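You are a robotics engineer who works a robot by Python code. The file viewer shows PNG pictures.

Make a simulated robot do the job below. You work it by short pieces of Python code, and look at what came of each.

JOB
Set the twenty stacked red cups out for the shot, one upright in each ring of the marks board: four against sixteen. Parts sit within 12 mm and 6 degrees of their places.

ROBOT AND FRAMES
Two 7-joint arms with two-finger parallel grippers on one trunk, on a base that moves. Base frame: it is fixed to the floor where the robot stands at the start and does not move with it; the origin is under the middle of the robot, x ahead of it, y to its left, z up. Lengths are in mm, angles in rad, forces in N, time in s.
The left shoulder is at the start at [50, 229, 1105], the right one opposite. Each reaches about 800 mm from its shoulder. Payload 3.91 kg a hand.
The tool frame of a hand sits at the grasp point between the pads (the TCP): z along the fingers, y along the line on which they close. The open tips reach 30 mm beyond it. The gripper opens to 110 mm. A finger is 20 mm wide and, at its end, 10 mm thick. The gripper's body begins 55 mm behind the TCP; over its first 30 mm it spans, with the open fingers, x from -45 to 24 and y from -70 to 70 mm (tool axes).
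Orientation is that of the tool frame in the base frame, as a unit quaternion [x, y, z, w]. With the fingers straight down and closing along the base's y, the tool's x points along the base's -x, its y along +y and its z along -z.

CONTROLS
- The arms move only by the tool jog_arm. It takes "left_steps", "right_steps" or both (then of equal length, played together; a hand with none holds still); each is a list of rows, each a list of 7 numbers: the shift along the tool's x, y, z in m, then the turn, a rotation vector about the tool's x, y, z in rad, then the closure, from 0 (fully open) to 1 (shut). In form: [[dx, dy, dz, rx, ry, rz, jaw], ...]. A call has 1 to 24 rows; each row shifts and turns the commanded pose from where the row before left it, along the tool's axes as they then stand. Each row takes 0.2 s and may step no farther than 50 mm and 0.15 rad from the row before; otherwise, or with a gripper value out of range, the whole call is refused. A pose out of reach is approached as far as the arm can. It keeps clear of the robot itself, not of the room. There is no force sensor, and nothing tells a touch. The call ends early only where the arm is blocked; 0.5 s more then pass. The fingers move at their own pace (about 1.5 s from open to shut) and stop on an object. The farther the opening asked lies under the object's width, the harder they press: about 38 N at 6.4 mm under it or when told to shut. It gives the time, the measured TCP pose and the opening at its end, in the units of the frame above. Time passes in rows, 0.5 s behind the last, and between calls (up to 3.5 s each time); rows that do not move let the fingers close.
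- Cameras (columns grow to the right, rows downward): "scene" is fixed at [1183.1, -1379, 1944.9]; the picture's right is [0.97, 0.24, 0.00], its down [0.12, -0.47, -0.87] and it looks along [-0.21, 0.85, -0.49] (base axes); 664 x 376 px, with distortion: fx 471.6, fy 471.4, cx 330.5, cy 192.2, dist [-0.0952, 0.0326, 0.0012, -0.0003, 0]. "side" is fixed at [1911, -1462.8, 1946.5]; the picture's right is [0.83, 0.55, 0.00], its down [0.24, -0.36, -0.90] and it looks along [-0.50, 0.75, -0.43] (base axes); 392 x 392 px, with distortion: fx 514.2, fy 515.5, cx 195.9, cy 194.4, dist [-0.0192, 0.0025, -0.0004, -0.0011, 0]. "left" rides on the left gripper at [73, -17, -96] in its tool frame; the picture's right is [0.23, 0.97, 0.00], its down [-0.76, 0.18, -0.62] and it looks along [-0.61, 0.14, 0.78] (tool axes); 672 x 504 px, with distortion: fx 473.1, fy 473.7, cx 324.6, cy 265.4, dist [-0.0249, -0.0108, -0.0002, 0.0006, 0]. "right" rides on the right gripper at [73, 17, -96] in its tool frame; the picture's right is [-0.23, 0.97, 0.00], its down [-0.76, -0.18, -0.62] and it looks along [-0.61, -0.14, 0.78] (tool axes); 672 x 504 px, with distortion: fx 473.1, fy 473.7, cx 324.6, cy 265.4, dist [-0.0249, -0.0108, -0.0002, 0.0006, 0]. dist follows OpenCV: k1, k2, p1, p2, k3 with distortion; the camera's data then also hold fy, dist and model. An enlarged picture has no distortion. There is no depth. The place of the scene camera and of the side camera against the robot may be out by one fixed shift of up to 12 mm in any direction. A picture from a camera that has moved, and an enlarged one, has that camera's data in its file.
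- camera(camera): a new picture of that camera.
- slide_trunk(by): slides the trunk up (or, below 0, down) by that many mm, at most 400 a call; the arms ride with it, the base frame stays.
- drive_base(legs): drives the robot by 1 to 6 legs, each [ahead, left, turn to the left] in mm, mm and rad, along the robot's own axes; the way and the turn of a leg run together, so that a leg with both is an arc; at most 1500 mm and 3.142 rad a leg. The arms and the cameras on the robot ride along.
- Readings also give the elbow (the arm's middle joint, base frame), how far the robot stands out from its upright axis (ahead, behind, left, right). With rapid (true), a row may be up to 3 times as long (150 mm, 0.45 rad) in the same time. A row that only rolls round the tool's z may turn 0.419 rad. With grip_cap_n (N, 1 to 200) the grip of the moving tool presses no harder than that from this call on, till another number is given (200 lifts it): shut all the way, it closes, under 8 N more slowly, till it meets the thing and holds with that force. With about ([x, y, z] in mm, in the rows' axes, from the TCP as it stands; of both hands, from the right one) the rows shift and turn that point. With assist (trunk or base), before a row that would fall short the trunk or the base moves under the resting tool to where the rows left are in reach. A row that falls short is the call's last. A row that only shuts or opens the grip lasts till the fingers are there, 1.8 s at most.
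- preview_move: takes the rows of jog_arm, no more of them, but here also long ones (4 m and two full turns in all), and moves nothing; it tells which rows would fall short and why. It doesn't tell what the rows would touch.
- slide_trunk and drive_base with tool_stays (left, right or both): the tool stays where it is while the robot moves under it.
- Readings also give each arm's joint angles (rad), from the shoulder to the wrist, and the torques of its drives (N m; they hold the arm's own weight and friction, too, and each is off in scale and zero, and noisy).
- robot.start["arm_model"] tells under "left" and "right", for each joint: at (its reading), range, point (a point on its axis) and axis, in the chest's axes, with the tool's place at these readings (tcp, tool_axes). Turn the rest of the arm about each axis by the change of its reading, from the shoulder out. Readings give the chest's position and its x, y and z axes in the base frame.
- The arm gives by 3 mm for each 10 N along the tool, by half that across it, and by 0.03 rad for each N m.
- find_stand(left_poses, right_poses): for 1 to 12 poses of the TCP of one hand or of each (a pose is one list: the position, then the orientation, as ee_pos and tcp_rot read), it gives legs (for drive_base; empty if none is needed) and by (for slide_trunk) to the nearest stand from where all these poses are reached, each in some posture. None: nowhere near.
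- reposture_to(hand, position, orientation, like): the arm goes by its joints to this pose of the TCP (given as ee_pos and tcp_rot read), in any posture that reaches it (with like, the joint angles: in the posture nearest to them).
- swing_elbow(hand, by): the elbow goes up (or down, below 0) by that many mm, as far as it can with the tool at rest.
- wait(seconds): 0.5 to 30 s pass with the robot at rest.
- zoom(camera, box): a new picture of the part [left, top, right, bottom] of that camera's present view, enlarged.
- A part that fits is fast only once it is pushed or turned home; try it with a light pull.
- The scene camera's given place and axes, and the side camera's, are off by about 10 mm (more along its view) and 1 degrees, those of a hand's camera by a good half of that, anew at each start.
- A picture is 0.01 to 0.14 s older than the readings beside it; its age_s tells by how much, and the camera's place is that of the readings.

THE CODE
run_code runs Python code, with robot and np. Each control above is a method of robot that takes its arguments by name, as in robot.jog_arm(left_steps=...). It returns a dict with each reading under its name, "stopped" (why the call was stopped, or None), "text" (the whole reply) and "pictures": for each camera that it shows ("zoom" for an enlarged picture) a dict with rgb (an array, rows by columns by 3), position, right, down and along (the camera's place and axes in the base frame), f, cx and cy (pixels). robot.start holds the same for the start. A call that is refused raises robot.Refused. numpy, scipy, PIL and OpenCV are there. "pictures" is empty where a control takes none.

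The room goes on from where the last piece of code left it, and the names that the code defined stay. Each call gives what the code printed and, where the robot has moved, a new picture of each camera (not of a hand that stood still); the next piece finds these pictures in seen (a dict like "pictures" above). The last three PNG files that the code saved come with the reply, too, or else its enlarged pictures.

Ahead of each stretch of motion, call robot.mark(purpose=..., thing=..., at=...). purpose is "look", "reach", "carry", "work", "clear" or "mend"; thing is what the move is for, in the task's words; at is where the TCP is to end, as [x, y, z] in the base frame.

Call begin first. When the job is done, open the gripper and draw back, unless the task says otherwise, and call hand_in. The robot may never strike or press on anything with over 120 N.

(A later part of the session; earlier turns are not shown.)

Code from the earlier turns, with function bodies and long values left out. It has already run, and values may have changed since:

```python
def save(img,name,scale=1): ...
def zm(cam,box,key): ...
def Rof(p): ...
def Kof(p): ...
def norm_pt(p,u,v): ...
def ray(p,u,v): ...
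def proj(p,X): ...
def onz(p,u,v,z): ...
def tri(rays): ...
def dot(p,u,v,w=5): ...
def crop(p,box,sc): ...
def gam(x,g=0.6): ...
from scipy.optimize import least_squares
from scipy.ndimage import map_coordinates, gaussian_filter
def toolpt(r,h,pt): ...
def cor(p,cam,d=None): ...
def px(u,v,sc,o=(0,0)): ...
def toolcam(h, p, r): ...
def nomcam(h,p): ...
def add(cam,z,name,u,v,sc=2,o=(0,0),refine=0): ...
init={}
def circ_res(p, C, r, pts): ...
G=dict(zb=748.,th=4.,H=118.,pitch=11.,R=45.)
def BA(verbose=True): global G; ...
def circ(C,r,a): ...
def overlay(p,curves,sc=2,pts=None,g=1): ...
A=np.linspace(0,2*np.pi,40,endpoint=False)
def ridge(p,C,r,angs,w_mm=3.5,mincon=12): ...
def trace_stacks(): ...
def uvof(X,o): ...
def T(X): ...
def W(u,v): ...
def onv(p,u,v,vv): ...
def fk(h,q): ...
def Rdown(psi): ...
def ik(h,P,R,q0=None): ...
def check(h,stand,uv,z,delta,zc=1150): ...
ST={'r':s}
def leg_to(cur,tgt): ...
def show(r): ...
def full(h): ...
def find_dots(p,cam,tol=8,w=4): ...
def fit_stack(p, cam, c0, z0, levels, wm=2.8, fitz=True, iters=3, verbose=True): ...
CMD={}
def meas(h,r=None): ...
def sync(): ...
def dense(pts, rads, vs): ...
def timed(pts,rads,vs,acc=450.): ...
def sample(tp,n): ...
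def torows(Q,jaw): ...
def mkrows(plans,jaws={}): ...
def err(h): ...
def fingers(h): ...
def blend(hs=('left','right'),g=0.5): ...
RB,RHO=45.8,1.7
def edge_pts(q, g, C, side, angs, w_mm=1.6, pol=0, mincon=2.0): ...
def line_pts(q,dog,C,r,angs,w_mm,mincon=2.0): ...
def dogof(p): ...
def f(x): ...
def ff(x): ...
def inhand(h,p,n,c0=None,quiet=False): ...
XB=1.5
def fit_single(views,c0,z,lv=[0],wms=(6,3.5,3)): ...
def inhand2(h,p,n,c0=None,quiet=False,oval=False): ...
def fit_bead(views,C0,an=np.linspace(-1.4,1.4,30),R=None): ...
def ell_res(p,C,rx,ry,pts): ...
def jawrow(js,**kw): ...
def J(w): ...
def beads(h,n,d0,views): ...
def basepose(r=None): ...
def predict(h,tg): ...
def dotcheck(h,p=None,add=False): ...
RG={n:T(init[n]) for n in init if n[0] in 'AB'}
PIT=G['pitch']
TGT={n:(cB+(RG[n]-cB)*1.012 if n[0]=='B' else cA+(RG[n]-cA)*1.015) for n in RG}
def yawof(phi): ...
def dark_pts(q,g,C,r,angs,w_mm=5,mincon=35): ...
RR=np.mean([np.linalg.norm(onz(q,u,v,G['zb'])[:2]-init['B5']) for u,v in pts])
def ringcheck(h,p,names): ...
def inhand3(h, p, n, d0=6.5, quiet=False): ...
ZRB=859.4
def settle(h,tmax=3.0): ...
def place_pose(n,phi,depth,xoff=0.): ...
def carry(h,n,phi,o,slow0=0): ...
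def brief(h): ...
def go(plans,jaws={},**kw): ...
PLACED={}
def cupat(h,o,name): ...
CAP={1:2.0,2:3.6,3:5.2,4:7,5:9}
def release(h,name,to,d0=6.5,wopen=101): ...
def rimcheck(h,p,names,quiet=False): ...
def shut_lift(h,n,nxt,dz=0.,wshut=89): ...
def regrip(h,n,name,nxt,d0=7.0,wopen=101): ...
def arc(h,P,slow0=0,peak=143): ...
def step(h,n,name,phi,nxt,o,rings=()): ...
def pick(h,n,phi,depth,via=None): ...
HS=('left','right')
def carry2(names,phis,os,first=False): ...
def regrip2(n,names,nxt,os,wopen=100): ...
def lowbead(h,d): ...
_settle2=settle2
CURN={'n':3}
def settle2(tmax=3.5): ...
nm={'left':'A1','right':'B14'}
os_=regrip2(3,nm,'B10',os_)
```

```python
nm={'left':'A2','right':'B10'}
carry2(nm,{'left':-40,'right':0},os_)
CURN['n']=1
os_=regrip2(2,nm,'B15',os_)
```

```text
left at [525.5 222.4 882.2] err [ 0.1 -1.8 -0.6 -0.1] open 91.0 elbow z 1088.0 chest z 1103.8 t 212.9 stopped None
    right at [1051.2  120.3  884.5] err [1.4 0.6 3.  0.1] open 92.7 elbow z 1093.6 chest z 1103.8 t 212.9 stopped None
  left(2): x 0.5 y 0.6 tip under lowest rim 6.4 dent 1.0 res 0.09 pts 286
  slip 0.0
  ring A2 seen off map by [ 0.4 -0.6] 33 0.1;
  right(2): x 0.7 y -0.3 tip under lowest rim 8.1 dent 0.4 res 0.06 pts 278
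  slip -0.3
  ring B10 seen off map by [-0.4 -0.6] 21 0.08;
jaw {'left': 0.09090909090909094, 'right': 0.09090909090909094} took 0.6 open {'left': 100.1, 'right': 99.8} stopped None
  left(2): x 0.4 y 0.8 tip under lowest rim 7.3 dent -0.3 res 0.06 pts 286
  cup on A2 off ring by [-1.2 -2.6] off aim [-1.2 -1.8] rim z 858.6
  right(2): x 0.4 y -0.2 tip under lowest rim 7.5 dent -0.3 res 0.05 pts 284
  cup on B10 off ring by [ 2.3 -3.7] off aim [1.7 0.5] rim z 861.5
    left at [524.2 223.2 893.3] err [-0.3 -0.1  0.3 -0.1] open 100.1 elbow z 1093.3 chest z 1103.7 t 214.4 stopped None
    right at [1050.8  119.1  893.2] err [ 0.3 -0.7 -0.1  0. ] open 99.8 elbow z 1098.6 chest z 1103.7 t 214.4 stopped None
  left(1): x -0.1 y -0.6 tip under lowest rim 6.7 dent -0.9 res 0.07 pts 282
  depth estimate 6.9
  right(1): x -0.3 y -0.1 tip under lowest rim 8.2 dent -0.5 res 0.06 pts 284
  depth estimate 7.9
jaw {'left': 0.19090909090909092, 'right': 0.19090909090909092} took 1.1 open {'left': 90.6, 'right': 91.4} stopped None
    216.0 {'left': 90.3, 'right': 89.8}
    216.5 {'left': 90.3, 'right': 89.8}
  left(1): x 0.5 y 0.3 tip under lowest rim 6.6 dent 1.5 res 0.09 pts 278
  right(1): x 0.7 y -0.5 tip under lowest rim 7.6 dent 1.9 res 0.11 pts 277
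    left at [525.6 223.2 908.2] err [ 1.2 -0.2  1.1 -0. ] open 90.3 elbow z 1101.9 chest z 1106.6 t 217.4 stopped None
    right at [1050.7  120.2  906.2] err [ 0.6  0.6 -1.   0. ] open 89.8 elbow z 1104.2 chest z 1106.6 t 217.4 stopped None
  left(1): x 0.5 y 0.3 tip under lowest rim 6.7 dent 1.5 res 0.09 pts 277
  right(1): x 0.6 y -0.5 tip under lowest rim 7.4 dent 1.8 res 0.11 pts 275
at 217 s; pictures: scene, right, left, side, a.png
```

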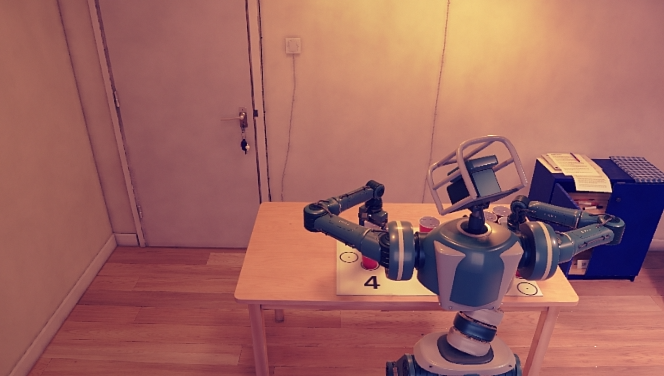

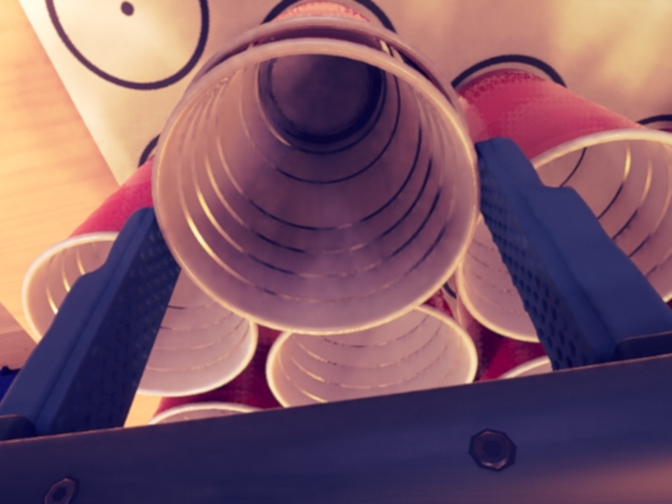

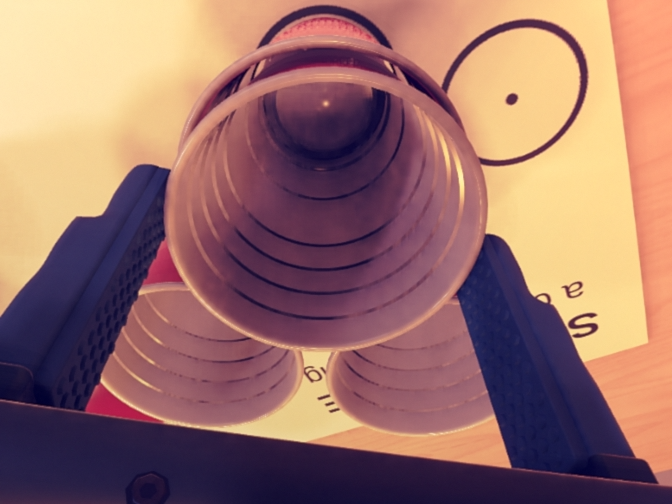

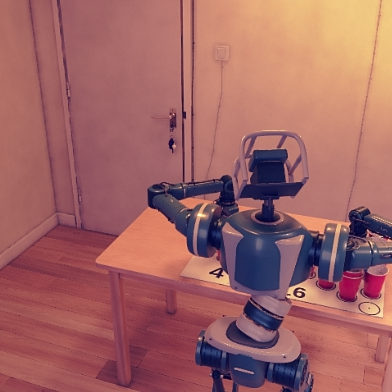

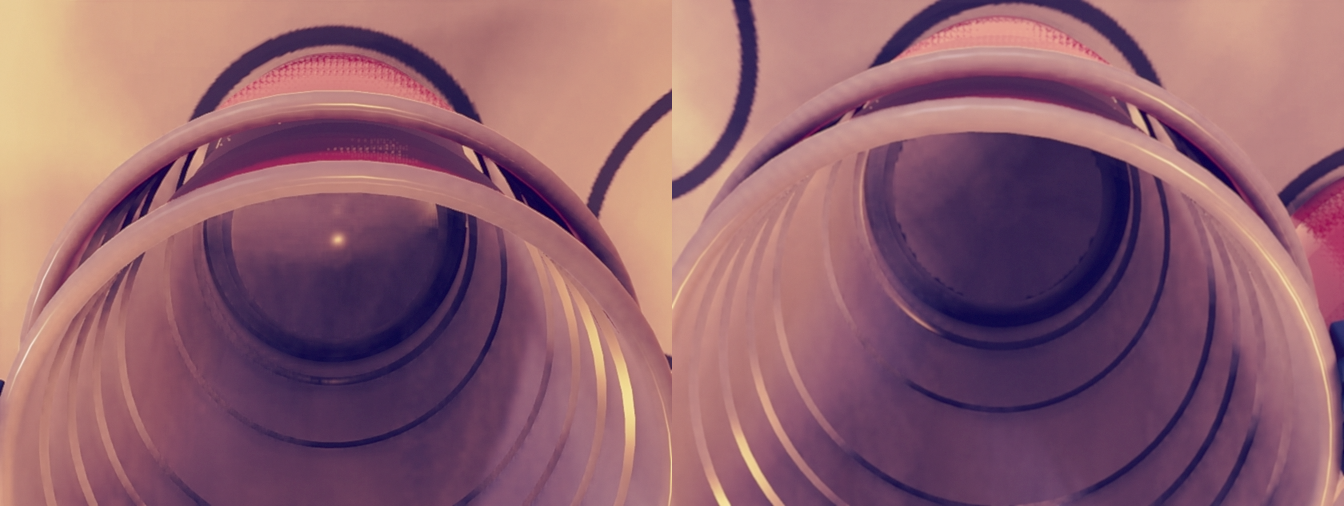

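```python
TGT['B15']=RG['B15']+[2.5,-4.4]; TGT['A0']=RG['A0']+[-2,0]
nm={'left':'A0','right':'B15'}
carry2(nm,{'left':-78,'right':15},os_)
for h in HS:
    p=full(h); o=inhand3(h,p,1); print('slip',round(os_[h][2]-o[2],1)); ringcheck(h,p,[nm[h]]); assert abs(o[2]-os_[h][2])<6
to={'left':np.r_[W(430,150),1040,yawof(-30)],'right':np.r_[W(1110,70),1050,yawof(15)]}
robot.mark(purpose='clear',thing='red cups',at=to['right'][:3].round().tolist())
jawrow({h:J(101) for h in HS},grip_cap_n=10)
for h in HS: cupat(h,inhand3(h,full(h),1),nm[h])
blend(HS,0.4)
pl={h:([CMD[h]+[0,0,12,0],CMD[h]+[0,0,80,0],to[h]],[0,(45,45)],[80,180,180]) for h in HS}
n=len(mkrows(pl)['left_steps']); jw={h:np.r_[[J(101)]*4,np.zeros(n-4)] for h in HS}
pv=robot.preview_move(**mkrows(pl,jw)); assert 'every row' in pv['text'],pv['text']
go(pl,jaws=jw)
pR=full('right'); pL=full('left'); rimcheck('right',pR,list(RG)); rimcheck('left',pL,list(RG))
save(np.hstack([pL['rgb'],pR['rgb']]),'a.png',1.3)
```

```text
left at [437.2 274.8 884.2] err [0.6 0.2 1.7 0.4] open 90.3 elbow z 1087.3 chest z 1104.5 t 221.9 stopped None
    right at [1138.9   69.8  880.8] err [ 0.5 -0.  -1.   0.1] open 89.8 elbow z 1102.3 chest z 1104.5 t 221.9 stopped None
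  left(1): x 0.3 y 0.3 tip under lowest rim 6.5 dent 1.4 res 0.09 pts 295
slip 0.1
  ring A0 seen off map by [ 0.1 -1.7] 28 0.08;
  right(1): x 2.3 y -0.2 tip under lowest rim 9.5 dent 2.3 res 0.12 pts 252
slip -2.1
  ring B15 seen off map by [ 0.2 -2.2] 19 0.42;
jaw {'left': 0.08181818181818179, 'right': 0.08181818181818179} took 0.5 open {'left': 100.9, 'right': 100.5} stopped None
  left(1): x 0.1 y -0.5 tip under lowest rim 5.0 dent -0.2 res 0.06 pts 292
  cup on A0 off ring by [0.3 0.5] off aim [2.3 0.5] rim z 858.7
  right(1): x 1.6 y -0.7 tip under lowest rim 8.5 dent 0.3 res 0.08 pts 261
  cup on B15 off ring by [ 4.  -5.4] off aim [ 1.5 -1. ] rim z 859.1
    left at [ 432.4  150.7 1040.9] err [ 2.4  0.7  0.9 -0.1] open 110.1 elbow z 1132.9 chest z 1105.5 t 225.5 stopped None
    right at [1109.   69. 1050.] err [-1. -1.  0. -0.] open 109.6 elbow z 1126.3 chest z 1105.5 t 225.5 stopped None
  B10 off ring [ 0.9 -2.9] 72 0.53;  B12 off ring [1.5 3.7] 52 0.11;  B13 off ring [2.5 1.7] 72 0.2;  B14 off ring [ 1.1 -1.8] 72 0.3;  B15 off ring [ 3.6 -4.8] 50 0.25;  B2 off ring [-3.   1.5] 20 0.05;  B3 off ring [-3.   0.4] 15 0.06;  B4 off ring [-2.2  0.9] 26 0.1;  B5 off ring [-2.4  0.8] 70 0.32;  B6 off ring [ 0.1 -1.8] 39 0.21;  B7 off ring [0.9 3.4] 14 0.18;  B8 off ring [-0.2  1.8] 71 0.22;  B9 off ring [ 0.8 -0.4] 72 0.35;
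  A0 off ring [-0.6 -0.3] 53 0.39;  A1 off ring [-0.4  2.3] 33 0.23;  A2 off ring [ 0.2 -3. ] 67 0.64;  A3 off ring [ 2.7 -0.7] 37 0.25;  B0 off ring [-0.7  2.9] 15 0.05;
at 226 s; pictures: scene, right, left, side, a.png
```

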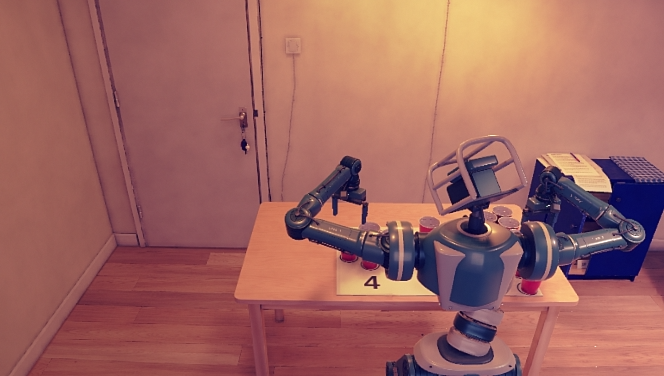

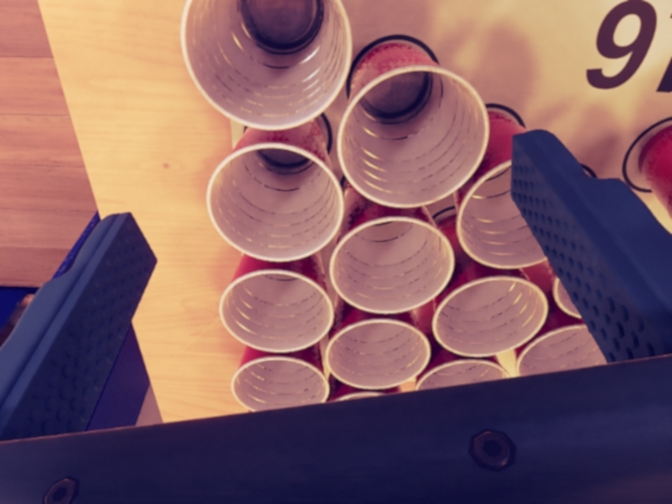

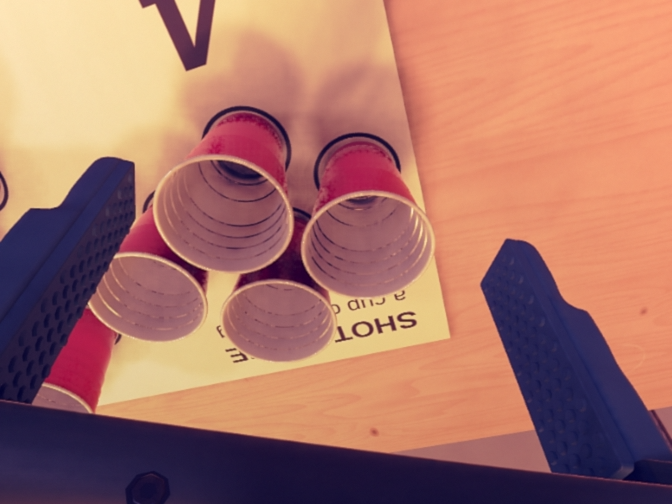

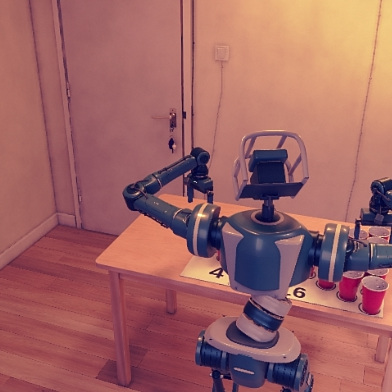

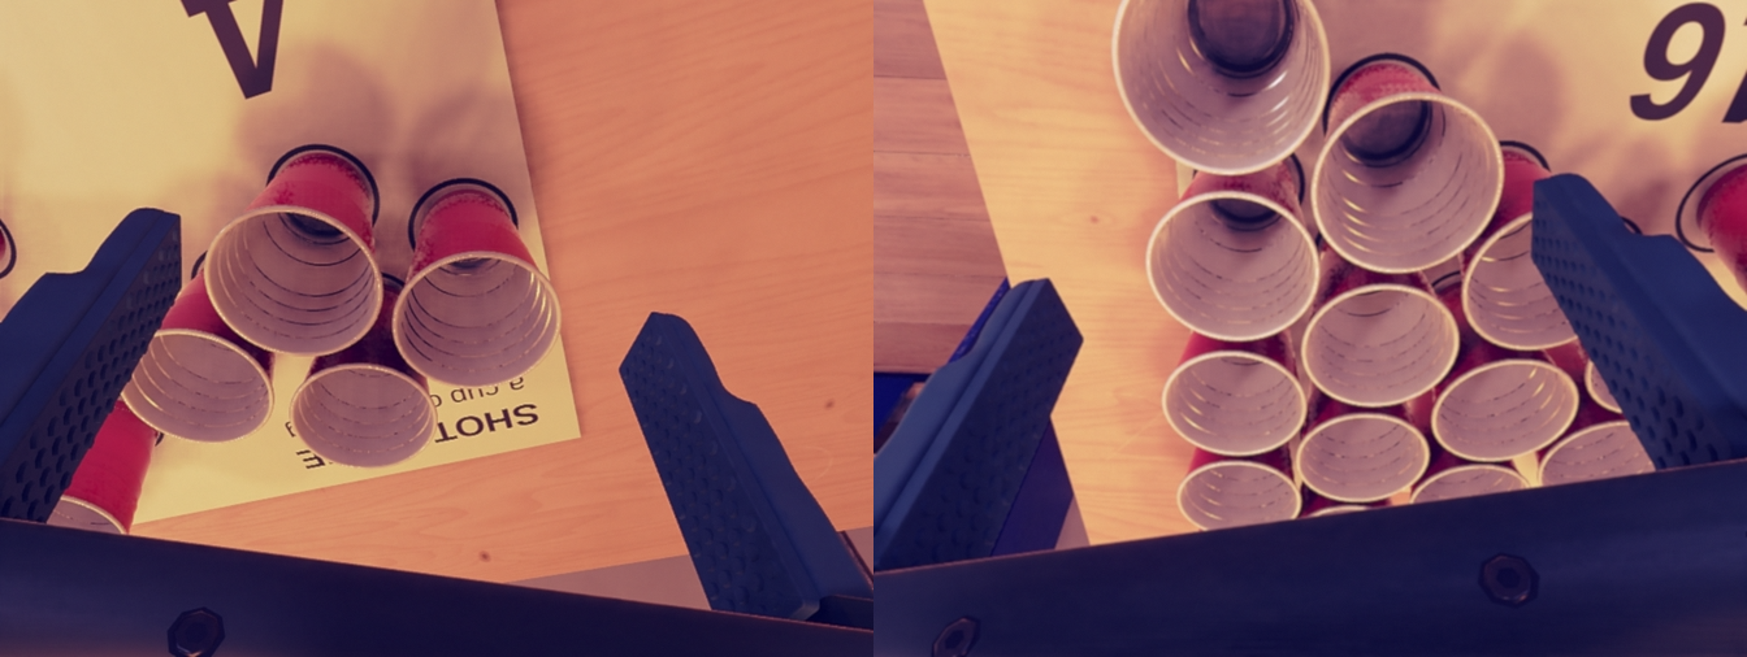

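```python
a=zm('scene',[405,195,560,300],'f1'); b=zm('side',[300,215,392,320],'f2'); c=zm('right',[560,80,672,260],'f3')
rimcheck('scene',a,['B11','B7','B0','B15','B12']); rimcheck('side',b,['B15','B14','B10','B6'])
ringcheck('right',c,['B1'])
q=cor(c,'right'); cv=[circ([*init['B1'],G['zb']+1],RR,A),circ([*W(*PLACED['B1']),G['zb']+1],29,A),circ([*W(*PLACED['B1']),G['zb']+35],33.5,A),circ([*W(*PLACED['B1']),G['zb']+68],38.8,A)]
save(gam(overlay(q,cv,2),0.8),'a.png'); save(a['rgb'],'b.png',2); save(b['rgb'],'c.png',2)
for cam in('scene','side','left'): print(cam,proj(cor(seen[cam],cam),[[*init['B1'],ZRB],[*init['B1'],743]]).round())
```

```text
f1 3.49 times; it has an f, cx and cy of its own 1647.3 -210.0 -9.4 (377, 664, 3)
f2 3.72 times; it has an f, cx and cy of its own 1914.3 -353.6 -76.8 (392, 392, 3)
f3 2.75 times; it has an f, cx and cy of its own 1299.8 -329.3 520.3 (506, 672, 3)
  B11 off ring [2.2 2.1] 69 0.09;  B7 off ring [0.4 3.8] 35 0.1;  B0 off ring [-2.6  1.8] 70 0.12;  B12 off ring [1.9 4. ] 72 0.1;
  B15 off ring [ 5.  -5.7] 72 0.08;  B14 off ring [ 2.1 -2.4] 31 0.06;  B10 off ring [ 2.3 -3.5] 28 0.05;
  ring B1 seen off map by [-2.1  0.1] 39 0.09;
scene [[439. 249.]
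 [435. 272.]]
side [[285. 252.]
 [283. 276.]]
left [[-125.  254.]
 [ -35.  179.]]
at 226 s; pictures: a.png, b.png, c.png
```

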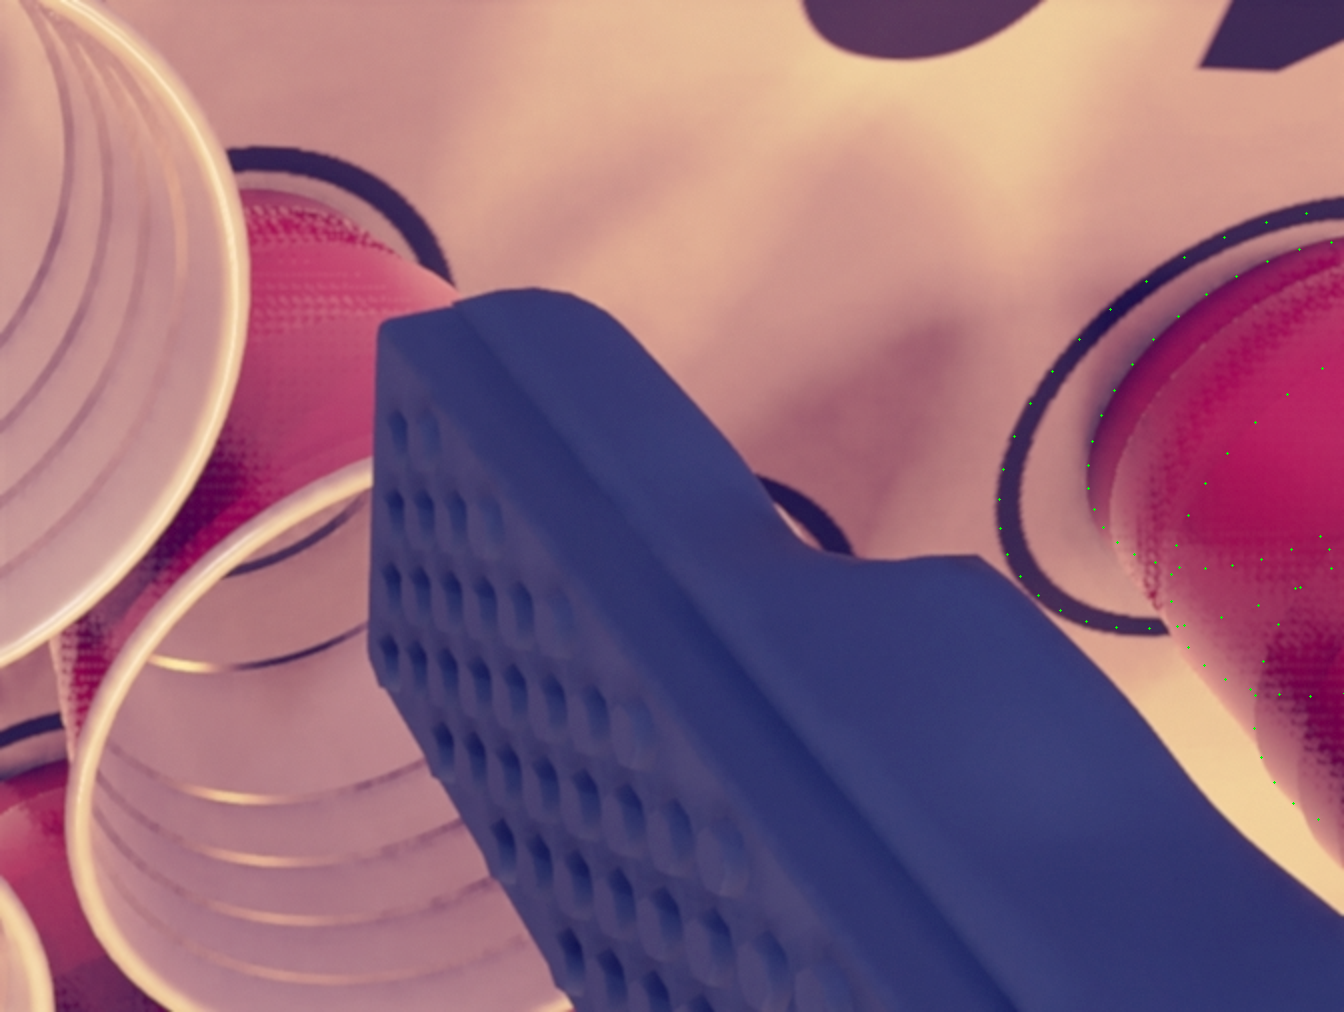

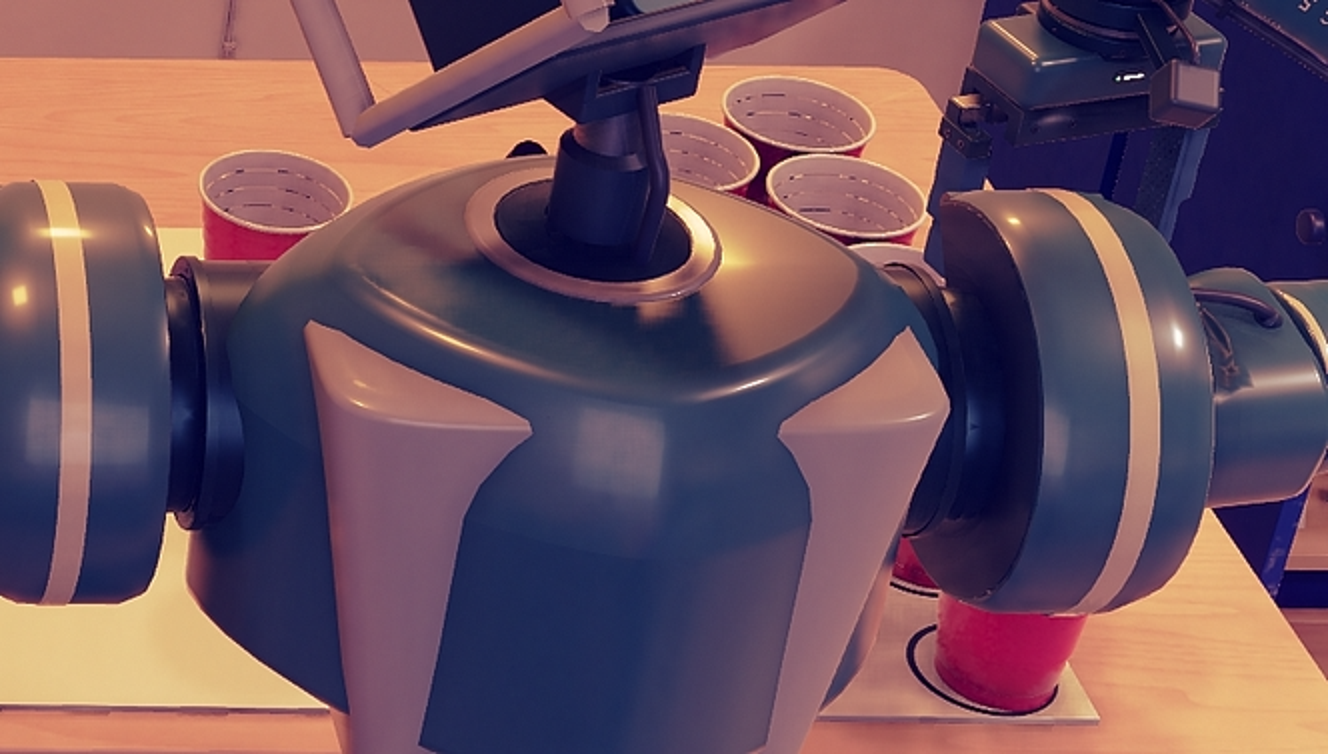

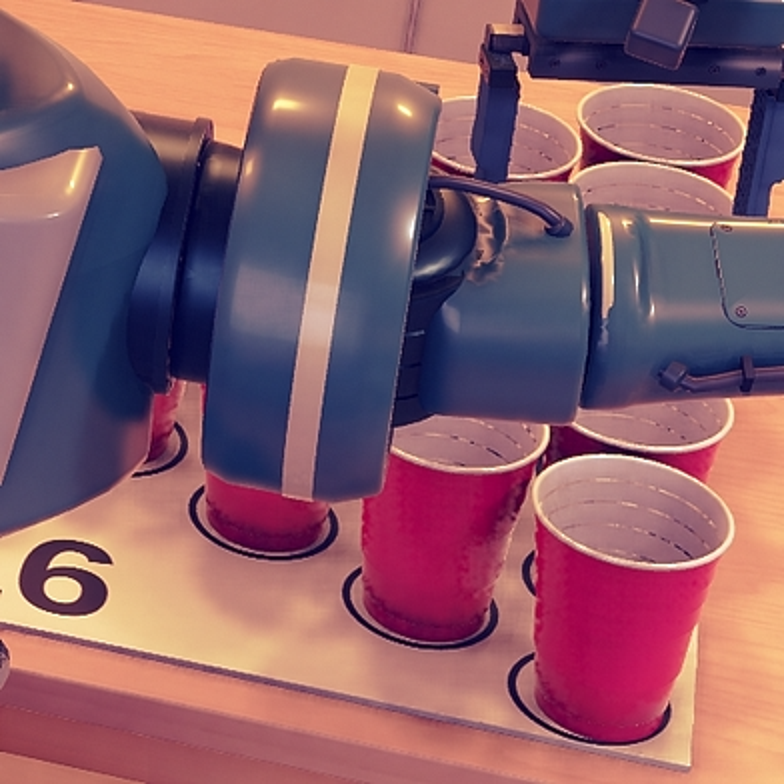

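Request:
hand_in()

```text
Handed in.
```

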